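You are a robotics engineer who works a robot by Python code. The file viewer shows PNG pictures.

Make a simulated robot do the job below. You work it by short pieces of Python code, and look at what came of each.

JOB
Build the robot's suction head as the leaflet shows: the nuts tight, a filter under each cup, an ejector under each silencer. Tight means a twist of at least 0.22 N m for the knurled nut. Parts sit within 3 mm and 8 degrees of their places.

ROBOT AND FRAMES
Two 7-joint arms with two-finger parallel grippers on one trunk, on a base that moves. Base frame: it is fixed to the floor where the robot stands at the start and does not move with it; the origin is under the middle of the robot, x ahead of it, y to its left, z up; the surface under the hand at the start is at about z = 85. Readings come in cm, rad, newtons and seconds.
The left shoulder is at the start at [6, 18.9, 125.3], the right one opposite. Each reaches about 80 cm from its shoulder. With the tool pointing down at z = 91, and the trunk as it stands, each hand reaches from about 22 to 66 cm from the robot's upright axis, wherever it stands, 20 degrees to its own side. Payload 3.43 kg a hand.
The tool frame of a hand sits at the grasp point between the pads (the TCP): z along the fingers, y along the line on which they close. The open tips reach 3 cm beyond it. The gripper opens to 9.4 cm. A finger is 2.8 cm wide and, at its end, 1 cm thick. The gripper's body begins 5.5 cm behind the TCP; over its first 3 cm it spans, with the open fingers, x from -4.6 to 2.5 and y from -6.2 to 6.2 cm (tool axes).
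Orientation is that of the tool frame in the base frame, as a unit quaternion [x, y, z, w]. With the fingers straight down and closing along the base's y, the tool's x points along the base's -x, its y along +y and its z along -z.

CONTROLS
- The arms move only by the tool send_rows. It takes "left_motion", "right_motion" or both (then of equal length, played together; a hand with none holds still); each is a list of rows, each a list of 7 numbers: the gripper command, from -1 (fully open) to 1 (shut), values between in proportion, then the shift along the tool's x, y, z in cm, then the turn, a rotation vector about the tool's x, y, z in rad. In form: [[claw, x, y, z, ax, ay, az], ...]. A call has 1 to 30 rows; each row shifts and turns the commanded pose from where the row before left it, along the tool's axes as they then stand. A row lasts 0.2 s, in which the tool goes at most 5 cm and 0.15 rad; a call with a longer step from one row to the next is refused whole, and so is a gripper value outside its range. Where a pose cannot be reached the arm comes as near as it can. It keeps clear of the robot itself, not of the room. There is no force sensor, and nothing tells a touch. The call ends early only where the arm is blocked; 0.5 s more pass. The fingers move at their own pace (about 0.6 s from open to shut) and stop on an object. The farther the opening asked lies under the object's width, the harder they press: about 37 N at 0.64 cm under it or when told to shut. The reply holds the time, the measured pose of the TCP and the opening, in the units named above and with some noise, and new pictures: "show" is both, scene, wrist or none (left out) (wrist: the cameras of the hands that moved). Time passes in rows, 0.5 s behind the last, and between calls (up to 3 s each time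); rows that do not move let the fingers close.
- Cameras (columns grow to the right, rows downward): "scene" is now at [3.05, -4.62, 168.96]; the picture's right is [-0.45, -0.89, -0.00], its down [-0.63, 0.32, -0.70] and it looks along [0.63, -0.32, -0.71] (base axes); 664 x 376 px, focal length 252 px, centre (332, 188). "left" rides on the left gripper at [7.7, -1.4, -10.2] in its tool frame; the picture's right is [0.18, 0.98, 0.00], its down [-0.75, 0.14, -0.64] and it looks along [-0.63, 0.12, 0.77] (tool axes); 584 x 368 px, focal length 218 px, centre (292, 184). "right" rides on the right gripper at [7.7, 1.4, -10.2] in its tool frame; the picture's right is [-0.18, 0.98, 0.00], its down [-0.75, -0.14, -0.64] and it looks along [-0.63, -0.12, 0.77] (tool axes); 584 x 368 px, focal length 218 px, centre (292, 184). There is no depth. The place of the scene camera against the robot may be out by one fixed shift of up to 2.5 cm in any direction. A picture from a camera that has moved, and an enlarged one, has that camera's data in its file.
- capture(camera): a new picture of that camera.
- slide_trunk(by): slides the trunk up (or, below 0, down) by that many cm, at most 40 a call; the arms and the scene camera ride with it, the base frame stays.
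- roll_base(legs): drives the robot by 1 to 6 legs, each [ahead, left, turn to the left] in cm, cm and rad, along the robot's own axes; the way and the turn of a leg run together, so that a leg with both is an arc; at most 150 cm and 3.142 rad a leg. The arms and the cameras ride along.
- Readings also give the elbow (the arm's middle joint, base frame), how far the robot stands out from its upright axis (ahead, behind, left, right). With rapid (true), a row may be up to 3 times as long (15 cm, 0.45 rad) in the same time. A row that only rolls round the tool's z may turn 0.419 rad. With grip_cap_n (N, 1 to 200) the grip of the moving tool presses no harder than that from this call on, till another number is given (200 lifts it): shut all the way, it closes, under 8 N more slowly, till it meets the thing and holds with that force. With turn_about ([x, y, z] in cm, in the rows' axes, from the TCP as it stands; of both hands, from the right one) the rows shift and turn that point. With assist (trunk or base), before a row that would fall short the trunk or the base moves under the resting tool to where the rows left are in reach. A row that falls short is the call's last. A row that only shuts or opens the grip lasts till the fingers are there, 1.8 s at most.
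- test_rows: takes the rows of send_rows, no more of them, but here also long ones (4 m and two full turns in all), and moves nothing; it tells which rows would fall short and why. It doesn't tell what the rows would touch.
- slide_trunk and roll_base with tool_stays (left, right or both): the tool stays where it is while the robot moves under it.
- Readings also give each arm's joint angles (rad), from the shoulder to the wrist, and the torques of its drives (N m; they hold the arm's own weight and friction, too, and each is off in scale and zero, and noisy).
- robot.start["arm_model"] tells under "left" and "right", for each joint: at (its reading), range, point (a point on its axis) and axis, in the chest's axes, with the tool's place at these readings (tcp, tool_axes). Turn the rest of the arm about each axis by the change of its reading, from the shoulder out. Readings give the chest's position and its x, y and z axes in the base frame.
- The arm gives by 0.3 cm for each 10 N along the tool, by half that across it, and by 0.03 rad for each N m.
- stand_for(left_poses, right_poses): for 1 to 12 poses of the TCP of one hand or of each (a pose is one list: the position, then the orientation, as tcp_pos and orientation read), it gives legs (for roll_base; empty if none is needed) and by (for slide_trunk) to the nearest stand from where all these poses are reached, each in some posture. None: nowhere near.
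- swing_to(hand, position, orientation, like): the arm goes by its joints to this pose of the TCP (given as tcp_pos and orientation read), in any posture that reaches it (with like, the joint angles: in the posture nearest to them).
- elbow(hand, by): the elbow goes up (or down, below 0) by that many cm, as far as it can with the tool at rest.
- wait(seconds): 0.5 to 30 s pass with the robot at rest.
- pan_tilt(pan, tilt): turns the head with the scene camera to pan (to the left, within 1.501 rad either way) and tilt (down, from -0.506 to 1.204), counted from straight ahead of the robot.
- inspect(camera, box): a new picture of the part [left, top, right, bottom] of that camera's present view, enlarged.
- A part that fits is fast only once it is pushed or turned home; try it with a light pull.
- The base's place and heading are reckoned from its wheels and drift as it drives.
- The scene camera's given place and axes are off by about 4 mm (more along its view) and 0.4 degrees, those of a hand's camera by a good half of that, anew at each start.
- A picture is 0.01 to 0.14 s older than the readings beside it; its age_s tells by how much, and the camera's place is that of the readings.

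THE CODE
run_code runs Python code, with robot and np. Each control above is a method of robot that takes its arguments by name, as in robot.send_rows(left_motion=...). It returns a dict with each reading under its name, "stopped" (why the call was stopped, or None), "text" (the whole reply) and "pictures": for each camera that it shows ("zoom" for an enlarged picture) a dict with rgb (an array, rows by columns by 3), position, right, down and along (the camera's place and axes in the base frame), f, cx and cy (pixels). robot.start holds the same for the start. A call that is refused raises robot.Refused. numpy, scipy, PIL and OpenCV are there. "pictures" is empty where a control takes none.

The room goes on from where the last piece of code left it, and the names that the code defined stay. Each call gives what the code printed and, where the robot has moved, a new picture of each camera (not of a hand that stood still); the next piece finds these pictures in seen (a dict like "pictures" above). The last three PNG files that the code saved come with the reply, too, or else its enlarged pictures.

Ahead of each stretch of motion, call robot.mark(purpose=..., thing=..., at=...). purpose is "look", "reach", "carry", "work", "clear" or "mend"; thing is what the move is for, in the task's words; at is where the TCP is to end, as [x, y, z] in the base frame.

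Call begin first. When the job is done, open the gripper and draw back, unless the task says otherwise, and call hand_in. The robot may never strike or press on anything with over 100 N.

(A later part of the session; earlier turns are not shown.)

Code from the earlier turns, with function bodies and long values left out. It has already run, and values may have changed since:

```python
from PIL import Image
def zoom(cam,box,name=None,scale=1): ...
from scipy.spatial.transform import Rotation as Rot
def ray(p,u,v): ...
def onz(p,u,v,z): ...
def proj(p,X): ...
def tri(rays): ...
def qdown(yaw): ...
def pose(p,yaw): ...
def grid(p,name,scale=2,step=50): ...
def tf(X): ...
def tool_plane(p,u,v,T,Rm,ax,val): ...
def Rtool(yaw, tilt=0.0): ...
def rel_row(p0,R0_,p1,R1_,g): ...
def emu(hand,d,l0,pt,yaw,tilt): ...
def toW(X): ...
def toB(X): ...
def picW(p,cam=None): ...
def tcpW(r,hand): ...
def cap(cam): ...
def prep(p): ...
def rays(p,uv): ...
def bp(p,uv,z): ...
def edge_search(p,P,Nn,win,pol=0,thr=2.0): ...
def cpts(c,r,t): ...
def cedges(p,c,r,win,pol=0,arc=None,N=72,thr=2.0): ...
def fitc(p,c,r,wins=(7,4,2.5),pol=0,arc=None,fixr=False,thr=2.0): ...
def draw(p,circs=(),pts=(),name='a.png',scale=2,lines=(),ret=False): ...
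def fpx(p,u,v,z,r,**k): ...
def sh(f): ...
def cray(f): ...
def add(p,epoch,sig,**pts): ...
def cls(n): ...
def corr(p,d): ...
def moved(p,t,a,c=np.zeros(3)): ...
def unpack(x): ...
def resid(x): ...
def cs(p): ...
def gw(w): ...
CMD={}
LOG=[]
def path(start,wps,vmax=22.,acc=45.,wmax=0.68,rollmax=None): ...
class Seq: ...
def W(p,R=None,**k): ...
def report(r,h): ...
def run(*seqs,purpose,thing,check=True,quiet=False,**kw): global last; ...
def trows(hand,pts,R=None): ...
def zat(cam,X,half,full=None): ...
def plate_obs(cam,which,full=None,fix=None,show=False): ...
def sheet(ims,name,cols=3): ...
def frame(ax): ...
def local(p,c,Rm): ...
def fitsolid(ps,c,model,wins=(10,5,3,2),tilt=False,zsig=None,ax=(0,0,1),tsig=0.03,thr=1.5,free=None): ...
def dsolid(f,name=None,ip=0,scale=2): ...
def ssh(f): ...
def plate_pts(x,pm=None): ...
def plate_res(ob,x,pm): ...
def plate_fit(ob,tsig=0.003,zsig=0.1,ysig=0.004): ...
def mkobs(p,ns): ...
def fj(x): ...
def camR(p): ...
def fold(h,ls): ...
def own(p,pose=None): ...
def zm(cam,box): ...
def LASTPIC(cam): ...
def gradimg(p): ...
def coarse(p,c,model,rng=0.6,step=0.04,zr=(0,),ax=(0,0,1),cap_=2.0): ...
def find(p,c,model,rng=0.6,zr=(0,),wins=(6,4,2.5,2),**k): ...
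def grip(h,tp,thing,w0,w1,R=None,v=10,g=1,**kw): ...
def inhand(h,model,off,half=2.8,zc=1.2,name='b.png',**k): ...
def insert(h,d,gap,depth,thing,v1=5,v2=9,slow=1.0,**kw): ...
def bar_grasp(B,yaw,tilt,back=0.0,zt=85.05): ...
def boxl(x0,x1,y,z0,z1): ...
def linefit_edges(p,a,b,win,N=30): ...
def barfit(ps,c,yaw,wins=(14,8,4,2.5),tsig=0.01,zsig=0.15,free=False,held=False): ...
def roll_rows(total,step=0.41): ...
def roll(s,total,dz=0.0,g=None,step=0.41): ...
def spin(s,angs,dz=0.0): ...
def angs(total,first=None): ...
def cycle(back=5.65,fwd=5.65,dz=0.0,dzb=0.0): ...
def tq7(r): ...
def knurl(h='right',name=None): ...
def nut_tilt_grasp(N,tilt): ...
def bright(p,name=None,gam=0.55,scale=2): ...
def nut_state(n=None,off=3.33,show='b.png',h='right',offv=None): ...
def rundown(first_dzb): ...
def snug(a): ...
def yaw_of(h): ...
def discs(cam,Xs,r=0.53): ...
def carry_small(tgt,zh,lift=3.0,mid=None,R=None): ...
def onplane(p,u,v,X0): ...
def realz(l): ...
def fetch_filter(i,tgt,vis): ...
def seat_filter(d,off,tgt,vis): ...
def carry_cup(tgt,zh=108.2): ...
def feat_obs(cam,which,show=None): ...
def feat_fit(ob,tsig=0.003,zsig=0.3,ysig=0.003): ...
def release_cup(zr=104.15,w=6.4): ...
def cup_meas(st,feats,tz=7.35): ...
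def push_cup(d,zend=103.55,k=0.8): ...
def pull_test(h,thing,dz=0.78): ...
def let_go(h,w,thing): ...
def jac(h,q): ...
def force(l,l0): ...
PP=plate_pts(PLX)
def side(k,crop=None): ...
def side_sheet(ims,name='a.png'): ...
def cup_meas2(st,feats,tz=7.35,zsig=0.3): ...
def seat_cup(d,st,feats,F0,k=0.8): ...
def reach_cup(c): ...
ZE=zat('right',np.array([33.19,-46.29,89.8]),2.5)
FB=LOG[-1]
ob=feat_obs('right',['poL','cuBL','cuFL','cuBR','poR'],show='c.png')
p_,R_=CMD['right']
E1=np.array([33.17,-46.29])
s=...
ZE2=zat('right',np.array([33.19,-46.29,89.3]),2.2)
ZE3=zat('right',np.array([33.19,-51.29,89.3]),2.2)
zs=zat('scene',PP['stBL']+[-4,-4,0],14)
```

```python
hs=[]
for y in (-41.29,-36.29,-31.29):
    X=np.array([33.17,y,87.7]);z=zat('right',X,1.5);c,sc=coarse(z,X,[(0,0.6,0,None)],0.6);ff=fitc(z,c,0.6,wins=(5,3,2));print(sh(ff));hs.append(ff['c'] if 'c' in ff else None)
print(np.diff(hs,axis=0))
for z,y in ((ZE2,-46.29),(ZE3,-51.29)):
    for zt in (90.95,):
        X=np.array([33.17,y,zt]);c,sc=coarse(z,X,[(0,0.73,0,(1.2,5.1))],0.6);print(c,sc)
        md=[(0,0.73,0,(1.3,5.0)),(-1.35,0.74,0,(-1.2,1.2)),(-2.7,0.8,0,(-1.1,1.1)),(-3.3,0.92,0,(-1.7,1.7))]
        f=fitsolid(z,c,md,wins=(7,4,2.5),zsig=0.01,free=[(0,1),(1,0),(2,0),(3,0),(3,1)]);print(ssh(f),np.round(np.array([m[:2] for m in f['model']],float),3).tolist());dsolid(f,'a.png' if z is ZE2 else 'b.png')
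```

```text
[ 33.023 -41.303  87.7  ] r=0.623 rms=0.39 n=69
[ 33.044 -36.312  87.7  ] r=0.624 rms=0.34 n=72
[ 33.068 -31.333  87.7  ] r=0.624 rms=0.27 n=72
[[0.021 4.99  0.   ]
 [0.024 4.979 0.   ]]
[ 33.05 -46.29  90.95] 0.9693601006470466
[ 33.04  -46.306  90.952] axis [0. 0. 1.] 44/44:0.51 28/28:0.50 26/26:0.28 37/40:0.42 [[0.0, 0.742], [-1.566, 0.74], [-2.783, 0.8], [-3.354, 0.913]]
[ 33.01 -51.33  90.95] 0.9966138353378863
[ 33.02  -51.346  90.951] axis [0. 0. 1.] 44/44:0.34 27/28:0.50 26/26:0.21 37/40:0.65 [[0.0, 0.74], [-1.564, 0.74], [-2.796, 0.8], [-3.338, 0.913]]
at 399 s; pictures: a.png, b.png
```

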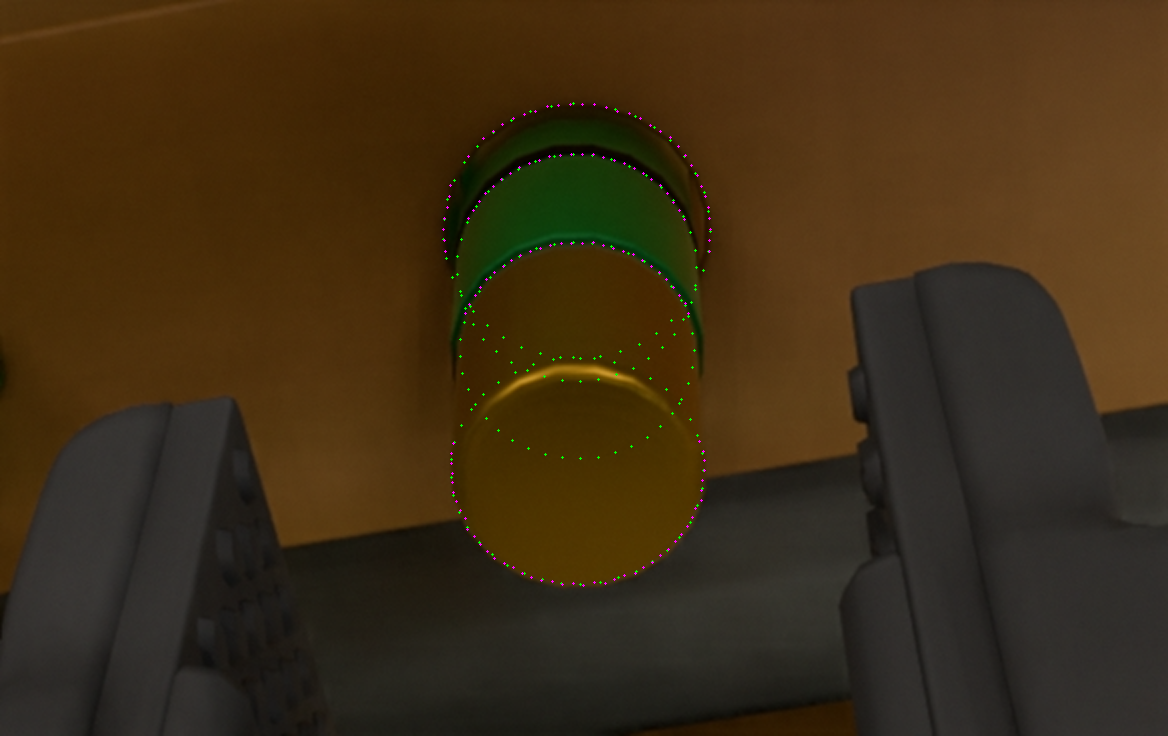

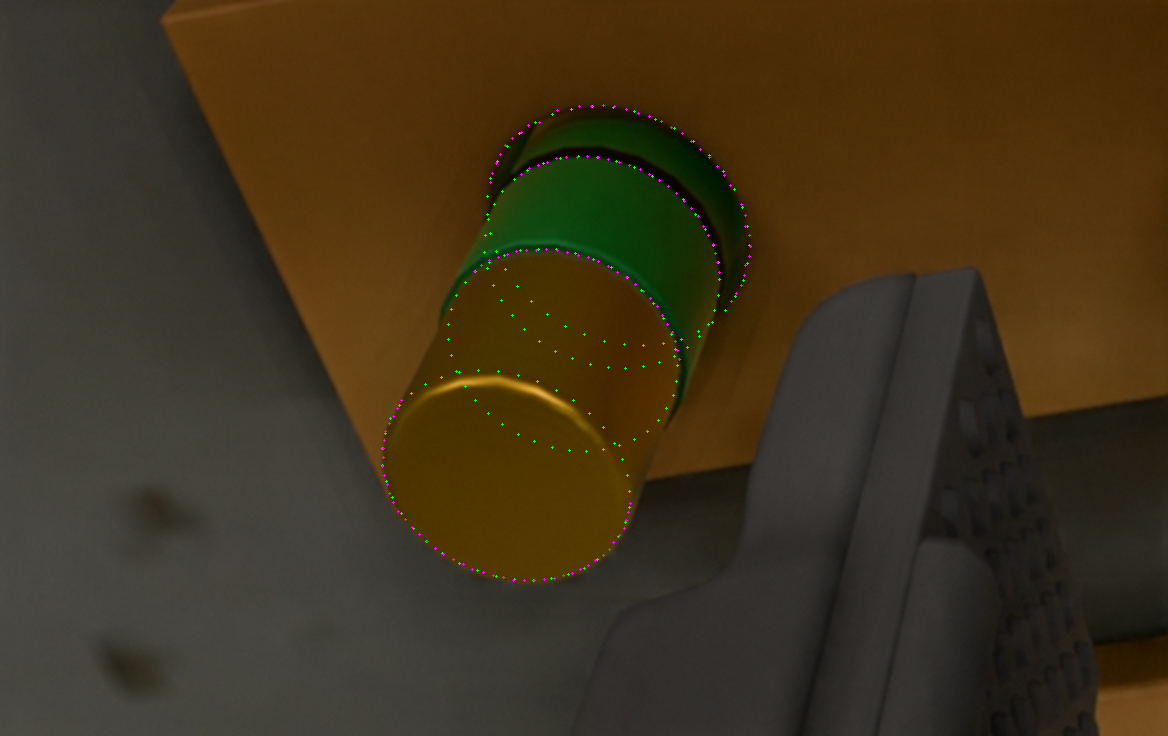

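```python
EJ=[(0,0.741,0,(1.3,5.0)),(-1.565,0.74,0,(-1.2,1.2)),(-2.79,0.8,0,(-1.1,1.1))]
r=grip('right',np.array([33.04,-46.31,92.62]),'ejector',1.2,1.6,v=9)
f=inhand('right',EJ,[0,0,1.67],half=2.2,zc=-1.6,zsig=0.02)
def carry_ej(tgt,zh,over):
    p_,R_=CMD['right'];tg=np.r_[tgt[:2],zh];u=(tg-p_)[:2];u/=np.linalg.norm(u)
    wp=[W(p_+[0,0,7],b=3,v=12)]+over+[W(tg+[0,0,3],b=2.0),W(tg,v=8)]
    return Seq('right').go(*wp)
s=carry_ej(PP['poL']+[-0.1,-0.12,0],102.6,[W([33.6,-22,111.5],b=6),W([34.2,6.5,111.5],b=2.5)])
def rows_path(s,p0,R0):
    p=p0.copy();R=R0;out=[]
    for r_ in s.rows: p=p+R.apply(r_[1:4]);R=R*Rot.from_rotvec(r_[4:7]);out.append(np.r_[p,r_[0]])
    return np.array(out)
print(rows_path(s,*CMD['right']).round(1))
```

```text
right t=400.2 stopped: None tcp [ 33.124 -46.177  92.21 ] err [ 0.084  0.133 -0.41 ] roterr [ 0.003 -0.001  0.003] w 1.32 q [ 0.789  0.75   0.595  1.487  0.012  0.309 -0.803] tq [  0.41 -13.41  -8.03  -2.18   0.06   0.06  -0.01] chest z 125.66
held [ 33.095 -46.321  90.913] axis [-0.  0.  1.] 24/28:0.50 25/26:0.55 22/23:0.61 sc0.84 tool [-0.055 -0.011  1.707]
[[ 33.  -46.3  93.5   1. ]
 [ 33.  -46.3  95.7   1. ]
 [ 33.  -46.2  98.    1. ]
 [ 33.1 -44.9 100.1   1. ]
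 [ 33.2 -41.5 102.    1. ]
 [ 33.2 -37.7 103.9   1. ]
 [ 33.3 -33.8 105.7   1. ]
 [ 33.4 -30.  107.6   1. ]
 [ 33.5 -26.2 109.4   1. ]
 [ 33.6 -22.1 110.8   1. ]
 [ 33.7 -17.9 111.4   1. ]
 [ 33.8 -13.7 111.5   1. ]
 [ 33.9  -9.4 111.5   1. ]
 [ 34.   -5.2 111.5   1. ]
 [ 34.   -0.9 111.5   1. ]
 [ 34.1   3.3 111.5   1. ]
 [ 34.2   7.  109.9   1. ]
 [ 34.2   8.4 106.8   1. ]
 [ 34.3   8.8 105.    1. ]
 [ 34.3   8.9 103.4   1. ]
 [ 34.3   8.9 102.6   1. ]]
at 400 s; pictures: scene, right, b.png
```

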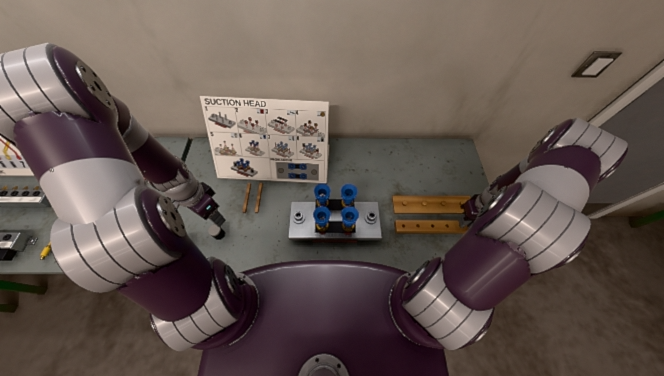

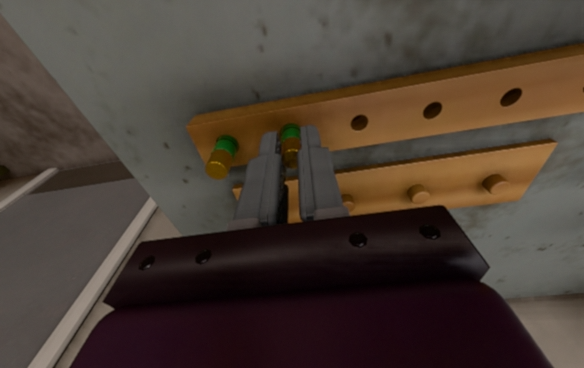

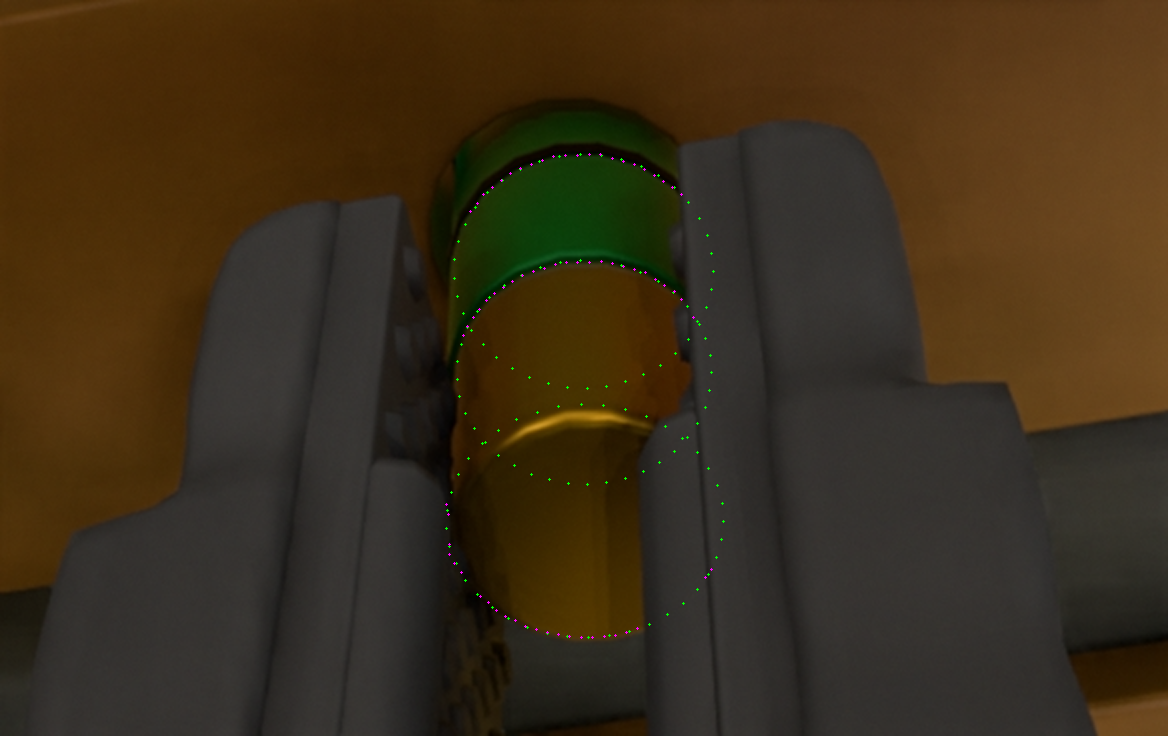

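```python
r=run(s,purpose='carry',thing='ejector');FB=LOG[-1]
p_,R_=CMD['right'];ZH=zat('right',p_+[0,0,-6],3.2);bright(ZH,'a.png')
ob=feat_obs('right',['poL','cuBL','cuFL','cuBR'],show='c.png');pts,x=feat_fit(ob);print(pts['poL'],p_)
zl=zat('left',PP['poL']+[0,0,1.5],3.5);bright(zl,'b.png')
```

```text
right t=405.4 stopped: None tcp [ 34.422   9.121 102.29 ] err [ 0.168  0.222 -0.31 ] roterr [ 0.003 -0.001  0.003] w 1.32 q [-0.773  0.52   0.508  1.6    0.003  0.508  0.766] tq [  0.51 -12.61  -8.67  -3.34   0.02   0.05   0.04] chest z 125.71
poL 0.85 [34.228  8.888 94.05 ] r=0.974 rms=0.11 n=52 | [34.228  8.888 94.05 ] r=1.254 rms=0.24 n=55 |  2
cuBL 0.68 [ 38.067   1.01  102.15 ] r=1.355 rms=0.35 n=39 | [ 38.122   0.99  103.025] r=2.538 rms=0.37 n=34 |  2
cuFL 0.94 [ 30.397   1.048 102.15 ] r=1.354 rms=0.16 n=72 | [ 30.41    1.026 103.025] r=2.538 rms=0.35 n=70 |  2
cuBR 0.83 [ 38.043  -7.115 102.15 ] r=1.361 rms=0.26 n=42 | [ 38.091  -7.173 103.025] r=2.543 rms=0.51 n=66 |  1
plate [34.13  -2.882 98.578] [-6.228 -4.211  2.963] mrad rms 0.71
[34.191  8.899 94.129] [ 34.254   8.9   102.6  ]
at 405 s; pictures: scene, right, a.png, c.png, b.png
```

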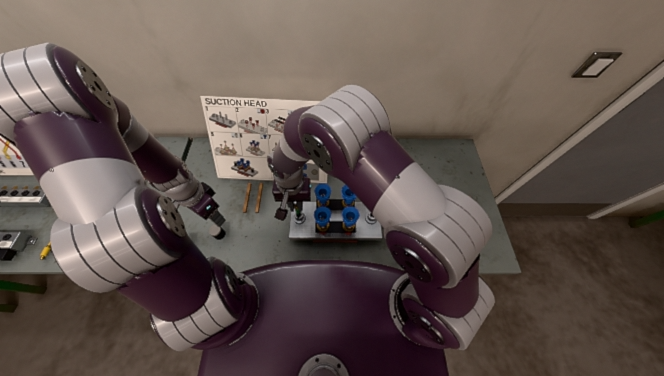

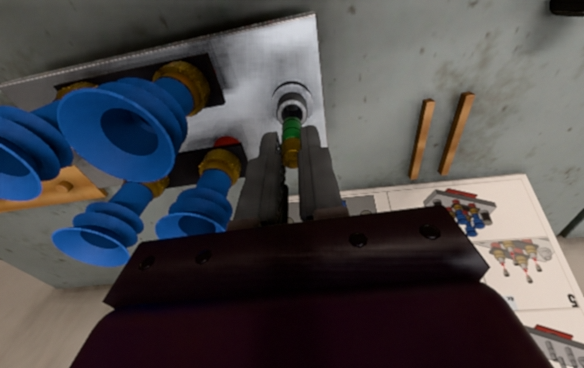

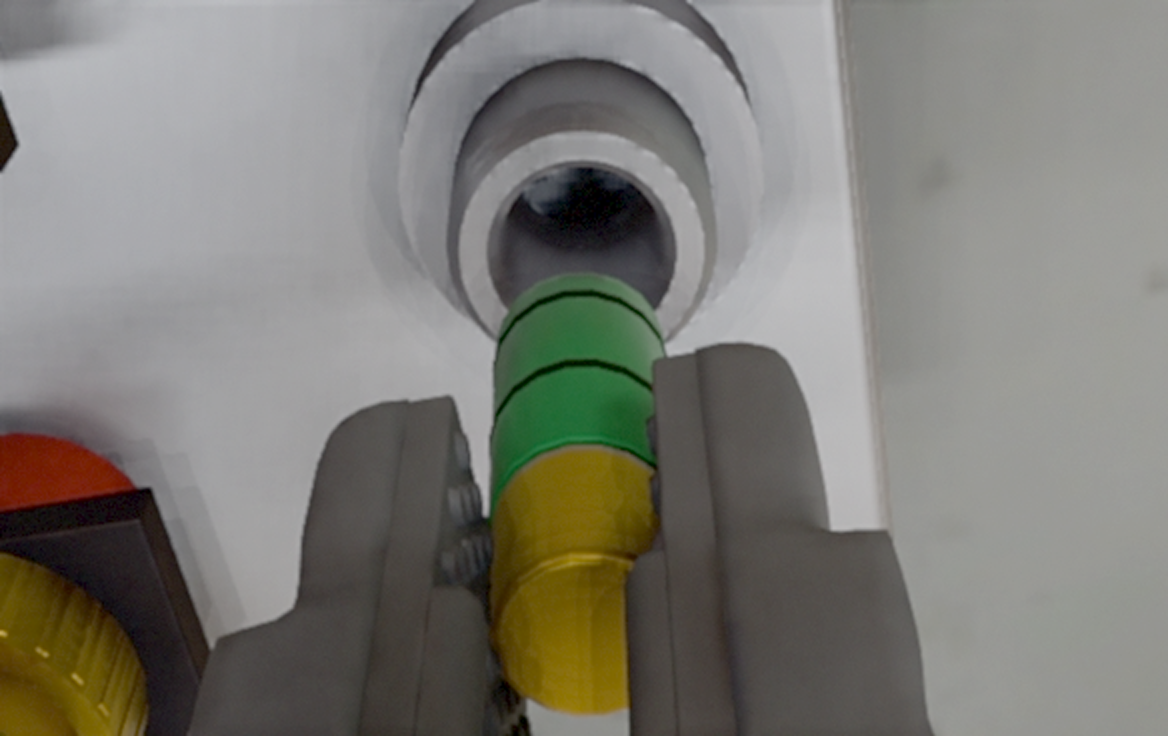

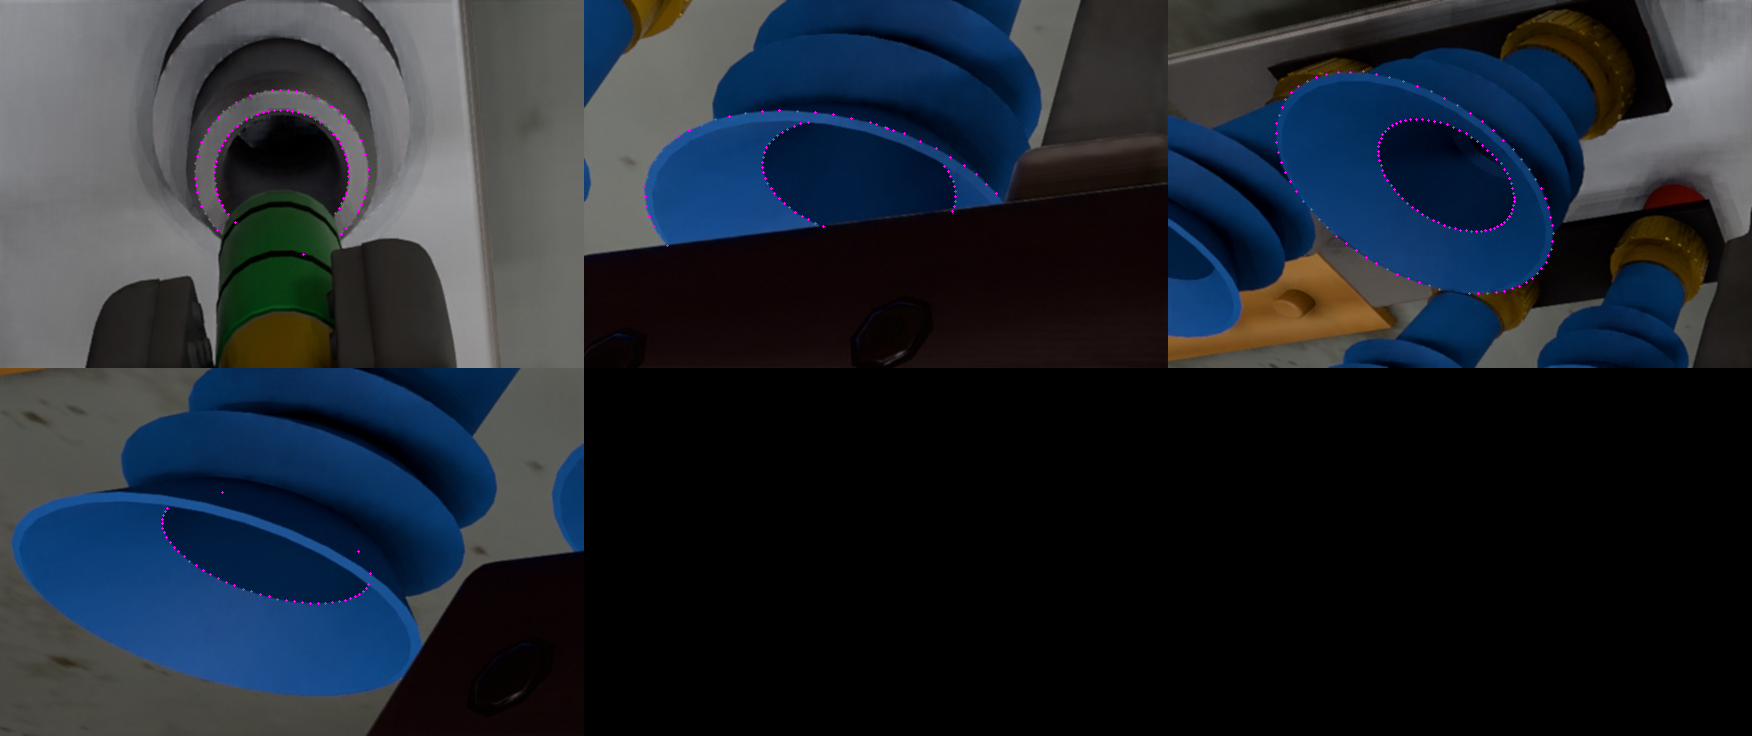

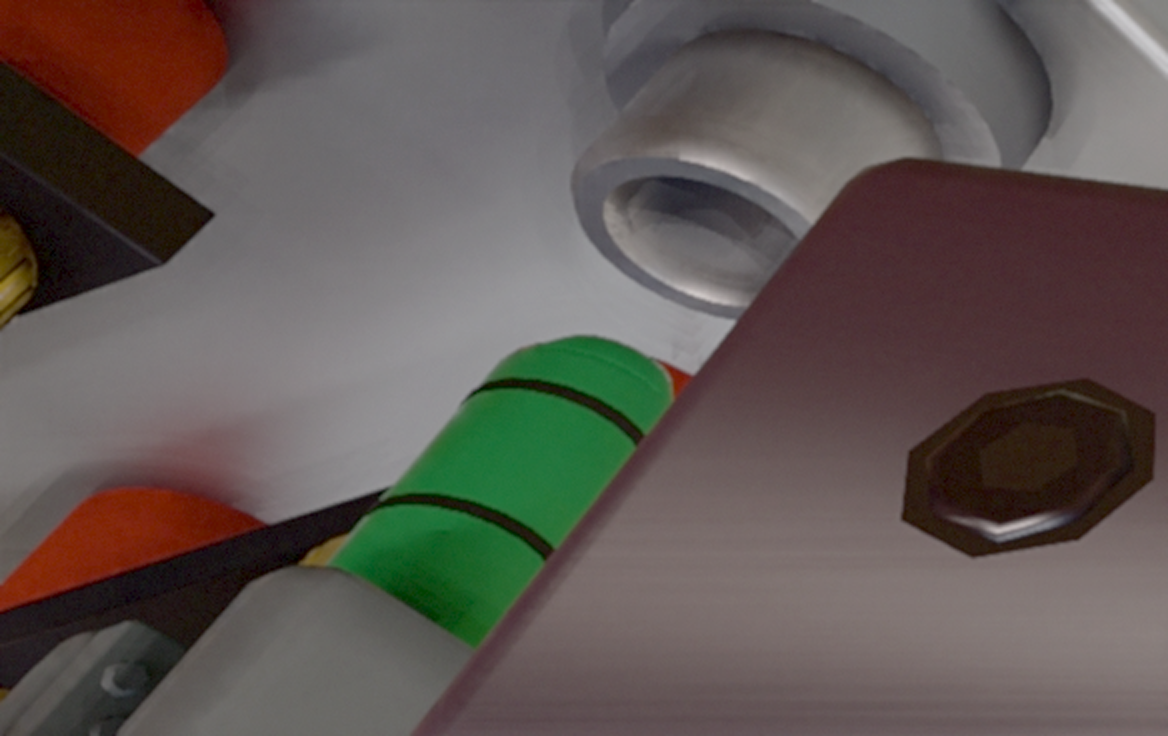

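```python
p_,R_=CMD['right'];c=p_+R_.apply([-0.055,-0.011,1.707]);zh=zat('right',c+[0,0,-2.2],2.2)
md=EJ+[(-4.0,0.8,0,(-1.1,1.1)),(-4.45,0.8,0,(-0.9,0.9))]
f=fitsolid(zh,c,md,wins=(4,3,2),zsig=0.02,free=[(3,0),(4,0)]);print(ssh(f),np.round(np.array([m[:2] for m in f['model']],float),3).tolist(),R_.inv().apply(f['c']-p_));dsolid(f,'a.png')
md2=[tuple(m) for m in f['model']]
f2=fitsolid(zh,f['c'],md2,wins=(4,3,2),zsig=0.02,tilt=True,tsig=0.1);print(ssh(f2))
# left camera: rings of the ejector and of the port
zl=zat('left',PP['poL']+[0,0,1.5],3.5)
fp=find(zl,PP['poL']+[0.1,0,-0.2],[(0,0.953,0,None),(0,1.25,0,None)],zsig=0.02);print('port L cam',ssh(fp))
fe=find(zl,f['c']+[0.2,0.1,-0.3],[(-2.79,0.8,0,(-1.2,1.0)),(md2[3][0],0.8,0,(-1.2,1.0))],rng=0.5,zsig=0.02,tilt=True,tsig=0.1);print('ej L cam',ssh(fe))
dsolid(fe,'b.png')
# silhouette points of the tip on the plane of the ejector axis
for uv in [(583,335),(545,343),(630,347),(668,378),(512,352)]:
    print(uv,onplane.__doc__ if False else '',end='')
    o=zl['position'];dv=rays(zl,np.array([[uv[0]/2,uv[1]/2]]))[0];n_=np.r_[(o-fe['c'])[:2],0];n_/=np.linalg.norm(n_);t=((fe['c']-o)@n_)/(dv@n_);print(o+dv*t-fe['c'])
zp=zat('right',PP['poL']+[0,0,-1],1.6);bright(zp,'c.png',gam=0.45)
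```

```text
[ 34.33    8.875 100.88 ] axis [0. 0. 1.] 19/29:0.69 18/25:0.77 23/24:0.45 22/26:0.61 19/21:0.59 [[0.0, 0.741], [-1.565, 0.74], [-2.79, 0.8], [-4.204, 0.8], [-4.359, 0.8]] [-0.076 -0.025  1.72 ]
[ 34.334   8.902 100.885] axis [0.002 0.01  1.   ] 23/27:0.50 25/25:0.45 24/24:0.36 26/26:0.27 21/21:0.32
port L cam [34.413  9.252 93.851] axis [0. 0. 1.] 39/46:0.65 25/39:0.50 sc0.72
ej L cam [ 34.201   9.316 100.58 ] axis [-0.064  0.058  0.996] 11/16:0.60 12/19:0.57 sc0.97
(583, 335) [-0.147 -0.057 -5.128]
(545, 343) [-0.339 -0.13  -4.881]
(630, 347) [ 0.211  0.081 -5.229]
(668, 378) [ 0.617  0.238 -5.106]
(512, 352) [-0.491 -0.189 -4.652]
at 405 s; pictures: a.png, b.png, c.png
```

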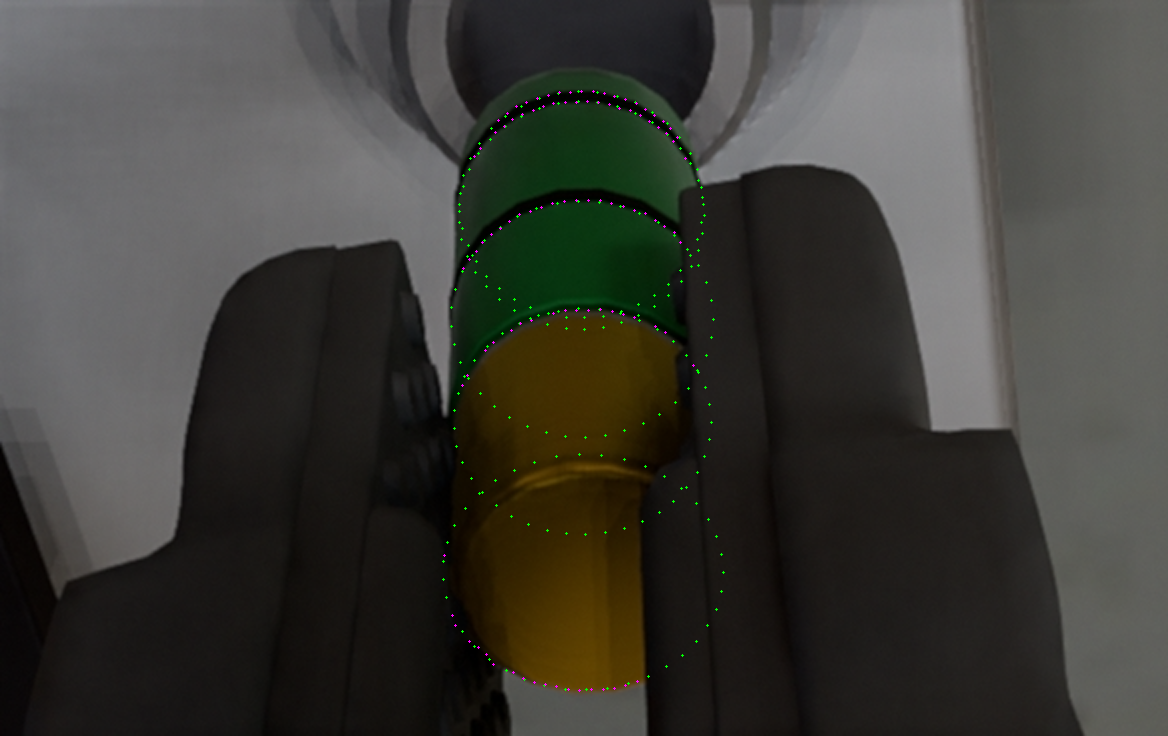

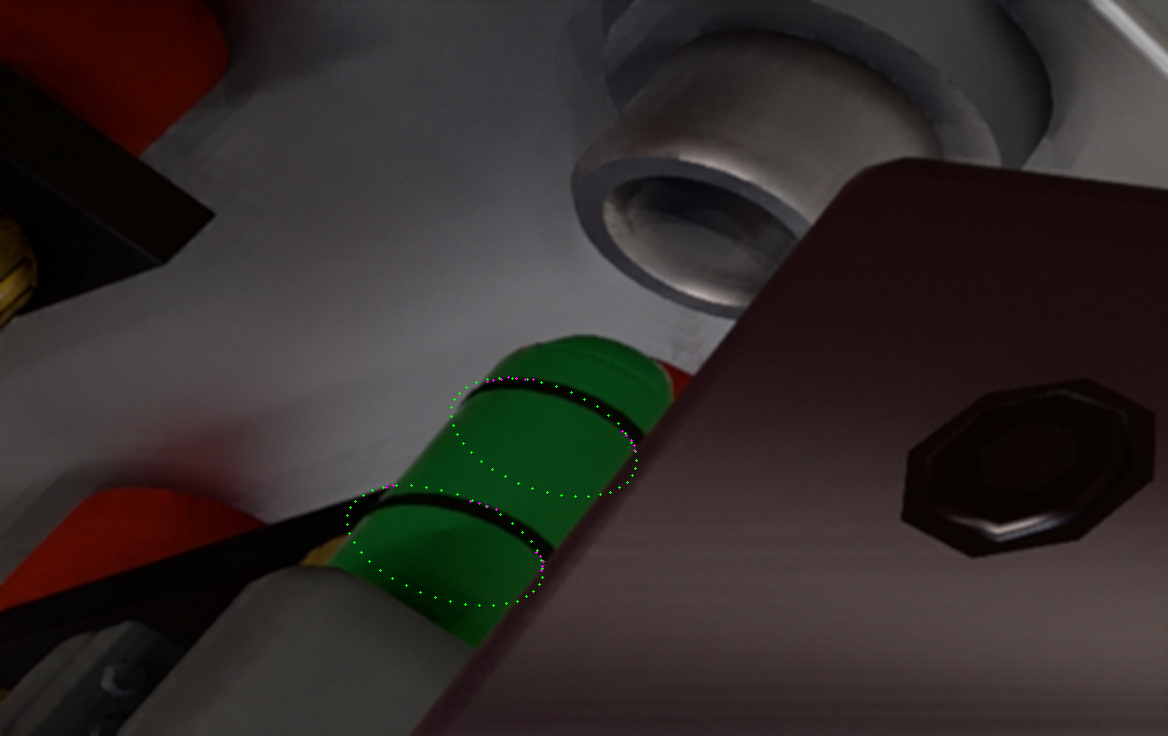

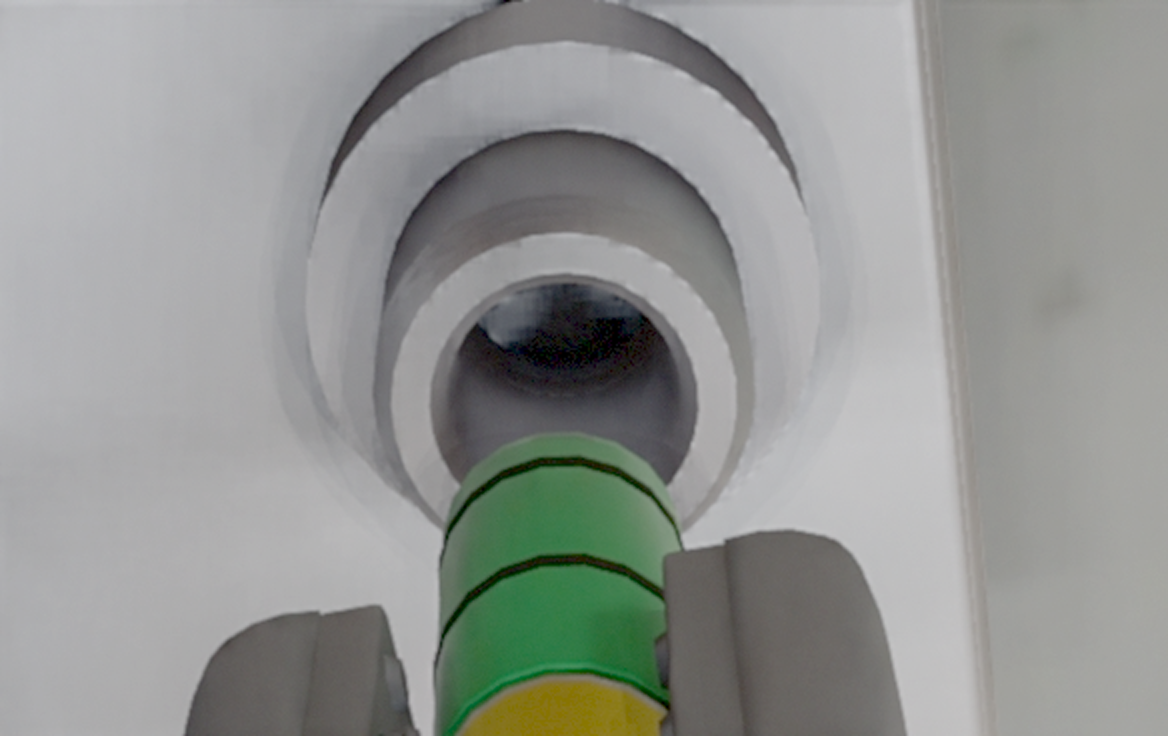

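```python
EJ2=[(0,0.741,0,(1.3,5.0)),(-1.565,0.74,0,(-1.2,1.2)),(-2.79,0.8,0,(-1.1,1.1)),(-4.204,0.8,0,(-1.1,1.1)),(-4.359,0.8,0,(-0.9,0.9))]
mdl=[(-2.79,0.8,0,(-1.3,0.9)),(-2.945,0.8,0,(-1.3,0.9)),(-4.204,0.8,0,(-1.3,0.9)),(-4.359,0.8,0,(-1.3,0.9))]
c0=f['c']+[0.2,0.3,-0.3]
c1,sc=coarse(zl,c0,mdl,0.5,zr=(-.15,-.1,-.05,0,.05,.1,.15));fe=fitsolid(zl,c1,mdl,wins=(2,1.5),tilt=True,tsig=0.03);print(ssh(fe),sc);dsolid(fe,'b.png')
fp=find(zl,PP['poL']+[0.1,0.2,-0.2],[(0,0.953,0,(-3,0.9)),(0,1.25,0,(-1.2,0.8))],zsig=0.02,rng=0.3);print('port L cam',ssh(fp));dsolid(fp,'a.png')
def slide_to(c,o,y): u=c-o;return o+u*(y-o[1])/u[1]
a=slide_to(fe['c']+fe['Rm']@[0,0,-4.3],zl['position'],9.0);b=slide_to(fp['c'],zl['position'],9.0);print(a,b,b-a)
# depth of the port: far edge of its floor
for uv in [(560,372),(560,398)]:
    o=zp['position'];dv=rays(zp,np.array([[uv[0]/2,uv[1]/2]]))[0];t=(34.18+0.87-o[0])/dv[0];print(o+dv*t)
for uv,r_ in [((565,130),1.35),((565,42),2.0)]:
    o=zp['position'];dv=rays(zp,np.array([[uv[0]/2,uv[1]/2]]))[0];t=(34.18-r_-o[0])/dv[0];print(o+dv*t)
```

```text
[ 34.538   9.121 100.595] axis [-0.008  0.02   1.   ] 25/25:0.40 23/23:0.79 25/25:0.63 25/25:0.41 0.9635147664586997
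port L cam [34.133  9.225 93.854] axis [-0.  0.  1.] 21/30:0.57 11/17:0.79 sc0.82
[34.587  9.    96.275] [34.218  9.    93.691] [-0.368  0.    -2.584]
[35.05   8.705 91.259]
[35.05   8.704 91.804]
[32.83   9.16  92.344]
[32.18   9.281 92.506]
at 405 s; pictures: b.png, a.png
```

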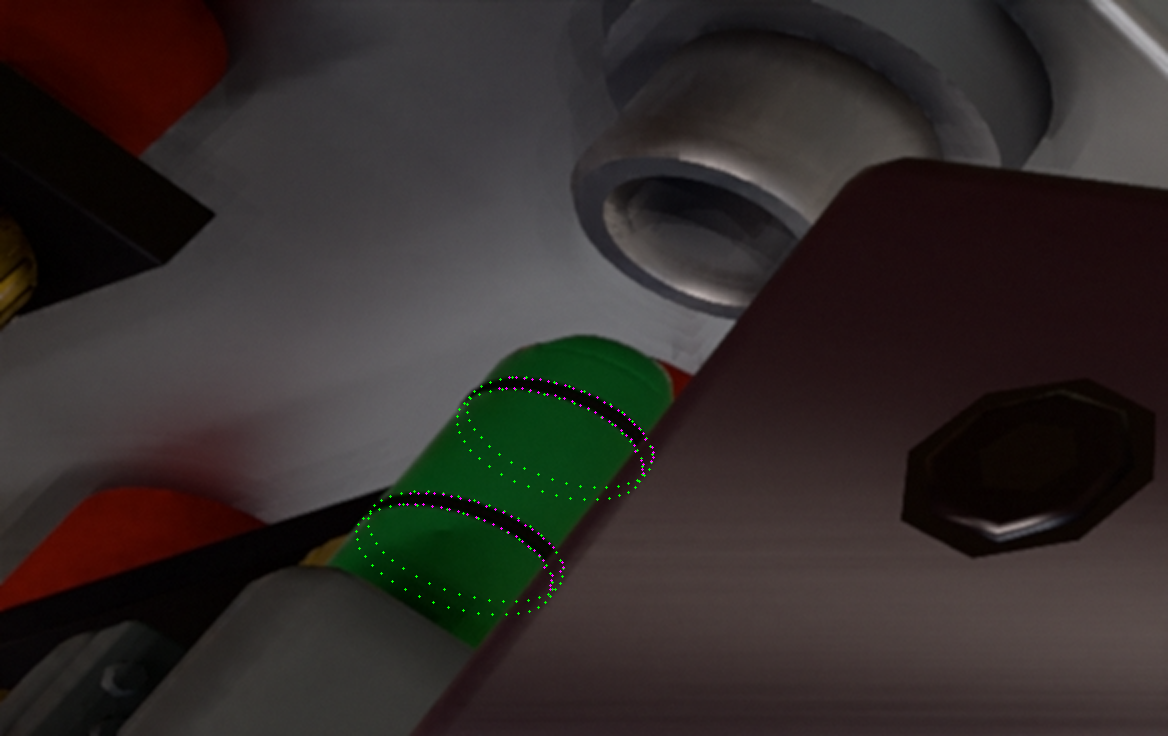

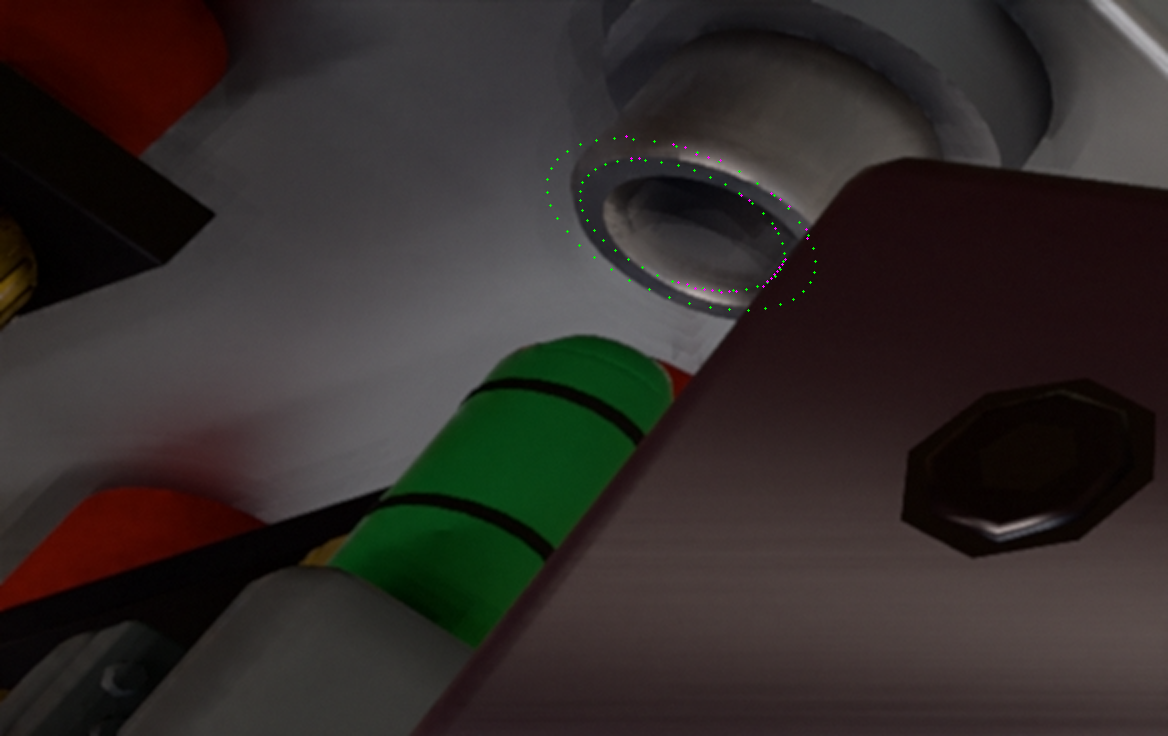

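```python
def ej_meas(port,feats,tz=1.72,show=None):
    ob=feat_obs('right',feats,show=show);pts,x=feat_fit(ob)
    p_,R_=CMD['right'];c=p_+R_.apply([-0.06,-0.02,tz]);zh=zat('right',c+[0,0,-1.6],2.2)
    f=find(zh,c,EJ[:2],rng=0.15,zr=(-.1,0,.1),wins=(4,3,2),zsig=0.1);print(ssh(f),'tool',R_.inv().apply(f['c']-p_));dsolid(f,'b.png')
    print('top - port',f['c']-pts[port],'plate z',x[2]);return f['c']-pts[port]
p_,R_=CMD['right'];b=p_[:2]+[-0.10,0.04]
s=Seq('right').go(W(np.r_[b,p_[2]-0.7],b=0.2,v=5),W(np.r_[b,100.2],v=4,b=0.1),W(np.r_[b,98.4],v=6,b=0.1),W(np.r_[b,97.45],v=3))
run(s,purpose='carry',thing='ejector');print('press',force(LOG[-1],FB))
zl=zat('left',PP['poL']+[0,0,0.5],3.5);bright(zl,'a.png')
e=ej_meas('poL',['poL','cuFL','cuBR'],show='c.png')
```

```text
right t=407.1 stopped: None tcp [34.314  9.002 97.61 ] err [0.16  0.062 0.16 ] roterr [ 0.001 -0.004  0.003] w 1.32 q [-0.775  0.635  0.545  1.541  0.     0.415  0.77 ] tq [-0.14 -7.86 -5.48 -2.19  0.07 -0.3   0.1 ] chest z 125.72
press [ -0.097   2.39  -13.025  -0.246  -0.291  -0.062]
poL 0.54 [34.477  9.087 94.05 ] r=0.938 rms=0.58 n=26 | [34.48   9.084 94.05 ] r=1.233 rms=0.54 n=15 |  0
cuFL 0.62 [ 30.157   1.716 102.15 ] r=1.267 rms=0.18 n=53 | [ 30.148   1.778 103.025] r=2.336 rms=0.33 n=38 |  0
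cuBR 0.28 [ 38.262  -6.261 102.15 ] r=1.322 rms=0.55 n=15 | [ 38.252  -6.298 103.025] r=2.477 rms=9.00 n=0 |  0
Traceback (most recent call last):
  File "code149", line 2, in ej_meas
    ob=feat_obs('right',feats,show=show);pts,x=feat_fit(ob)
                                               ~~~~~~~~^^^^
  File "code102", line 24, in feat_fit
    o=least_squares(lambda x:np.r_[res(x)/3,(x[2]-PLX[2])/zsig*0.25,(x[3]-PLX[3])/ysig*0.25,x[4:6]/tsig*0.25],PLX,loss='soft_l1',f_scale=0.3)
  File "code102", line 24, in <lambda>
    o=least_squares(lambda x:np.r_[res(x)/3,(x[2]-PLX[2])/zsig*0.25,(x[3]-PLX[3])/ysig*0.25,x[4:6]/tsig*0.25],PLX,loss='soft_l1',f_scale=0.3)
                                   ~~~^^^
  File "code102", line 23, in res
    return np.concatenate(out)
           ~~~~~~~~~~~~~~^^^^^
ValueError: need at least one array to concatenate
at 407 s; pictures: scene, right, a.png, c.png
```

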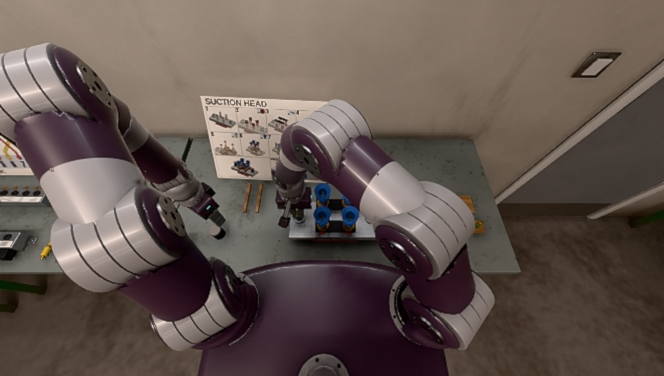

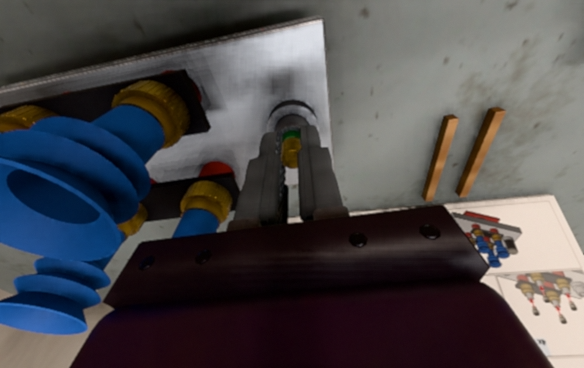

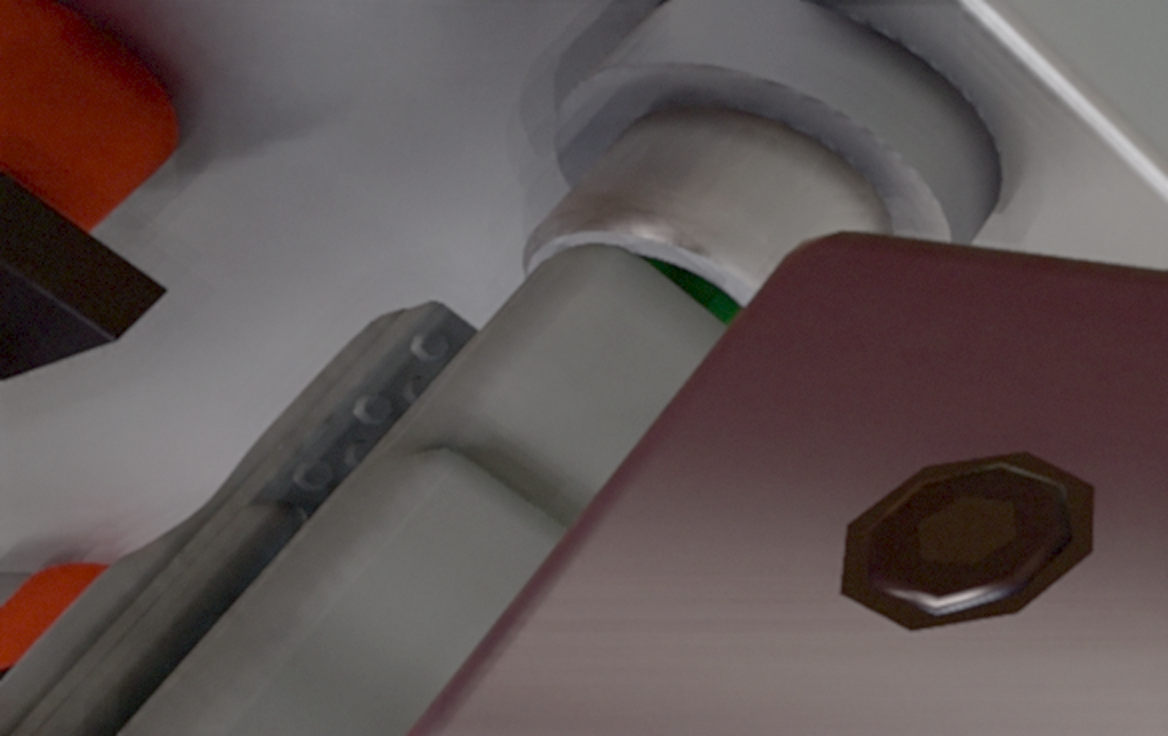

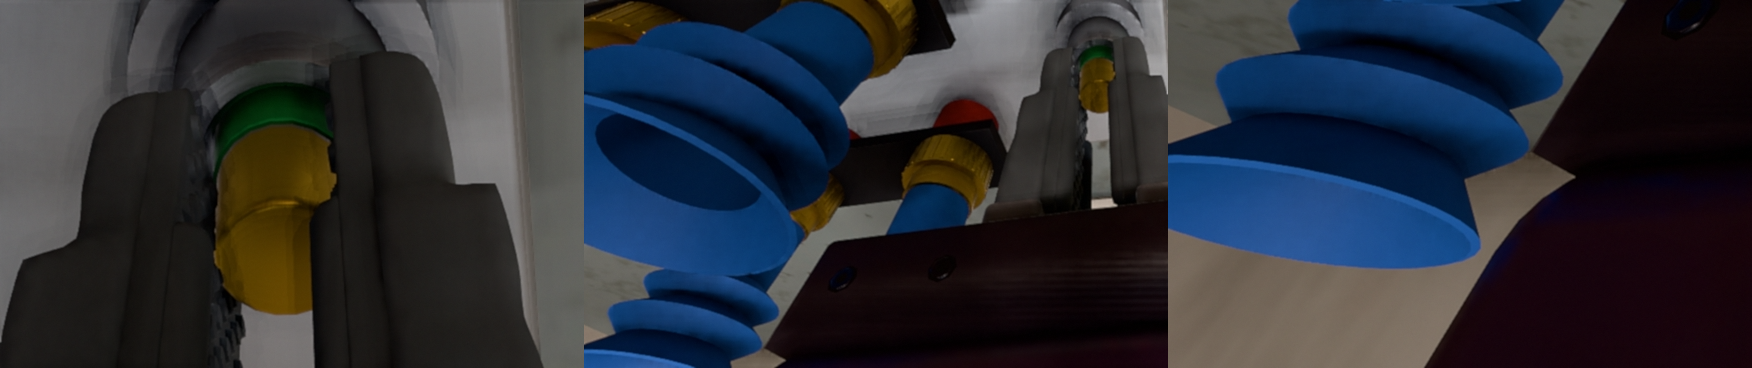

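```python
def rawzoom(cam,box): return robot.inspect(camera=cam,box=box)['pictures']['zoom']
BOXE=[243,95,341,157]
za=rawzoom('right',BOXE)
p_,R_=CMD['right']
run(Seq('right').go(W(np.r_[p_[:2],97.25],v=2)).hold(1).go(W(np.r_[p_[:2],98.06],v=3)),purpose='work',thing='ejector');print('pull',force(LOG[-1],FB))
zb=rawzoom('right',BOXE)
Image.fromarray(np.vstack([bright(za,gam=0.45,scale=2)[:480],bright(zb,gam=0.45,scale=2)[:480]])).save('a.png')
ob=feat_obs('right',['cuFL','cuBR'],show='c.png')
```

```text
right t=408.2 stopped: None tcp [34.539  9.169 97.68 ] err [ 0.385  0.229 -0.38 ] roterr [ 0.001 -0.002  0.003] w 1.32 q [-0.775  0.628  0.545  1.546  0.003  0.419  0.766] tq [  0.78 -13.46  -8.32  -2.46   0.1   -0.09  -0.04] chest z 125.57
pull [-3.818 -4.977  2.787  1.387 -0.621  0.082]
cuFL 0.69 [ 30.514   0.728 102.15 ] r=1.296 rms=0.55 n=35 | [ 30.606   0.647 103.025] r=2.508 rms=0.48 n=27 |  0
cuBR 0.46 [ 38.513  -7.079 102.15 ] r=1.311 rms=0.53 n=20 | [ 38.594  -7.208 103.025] r=2.483 rms=0.52 n=8 |  0
at 408 s; pictures: scene, a.png, c.png
```

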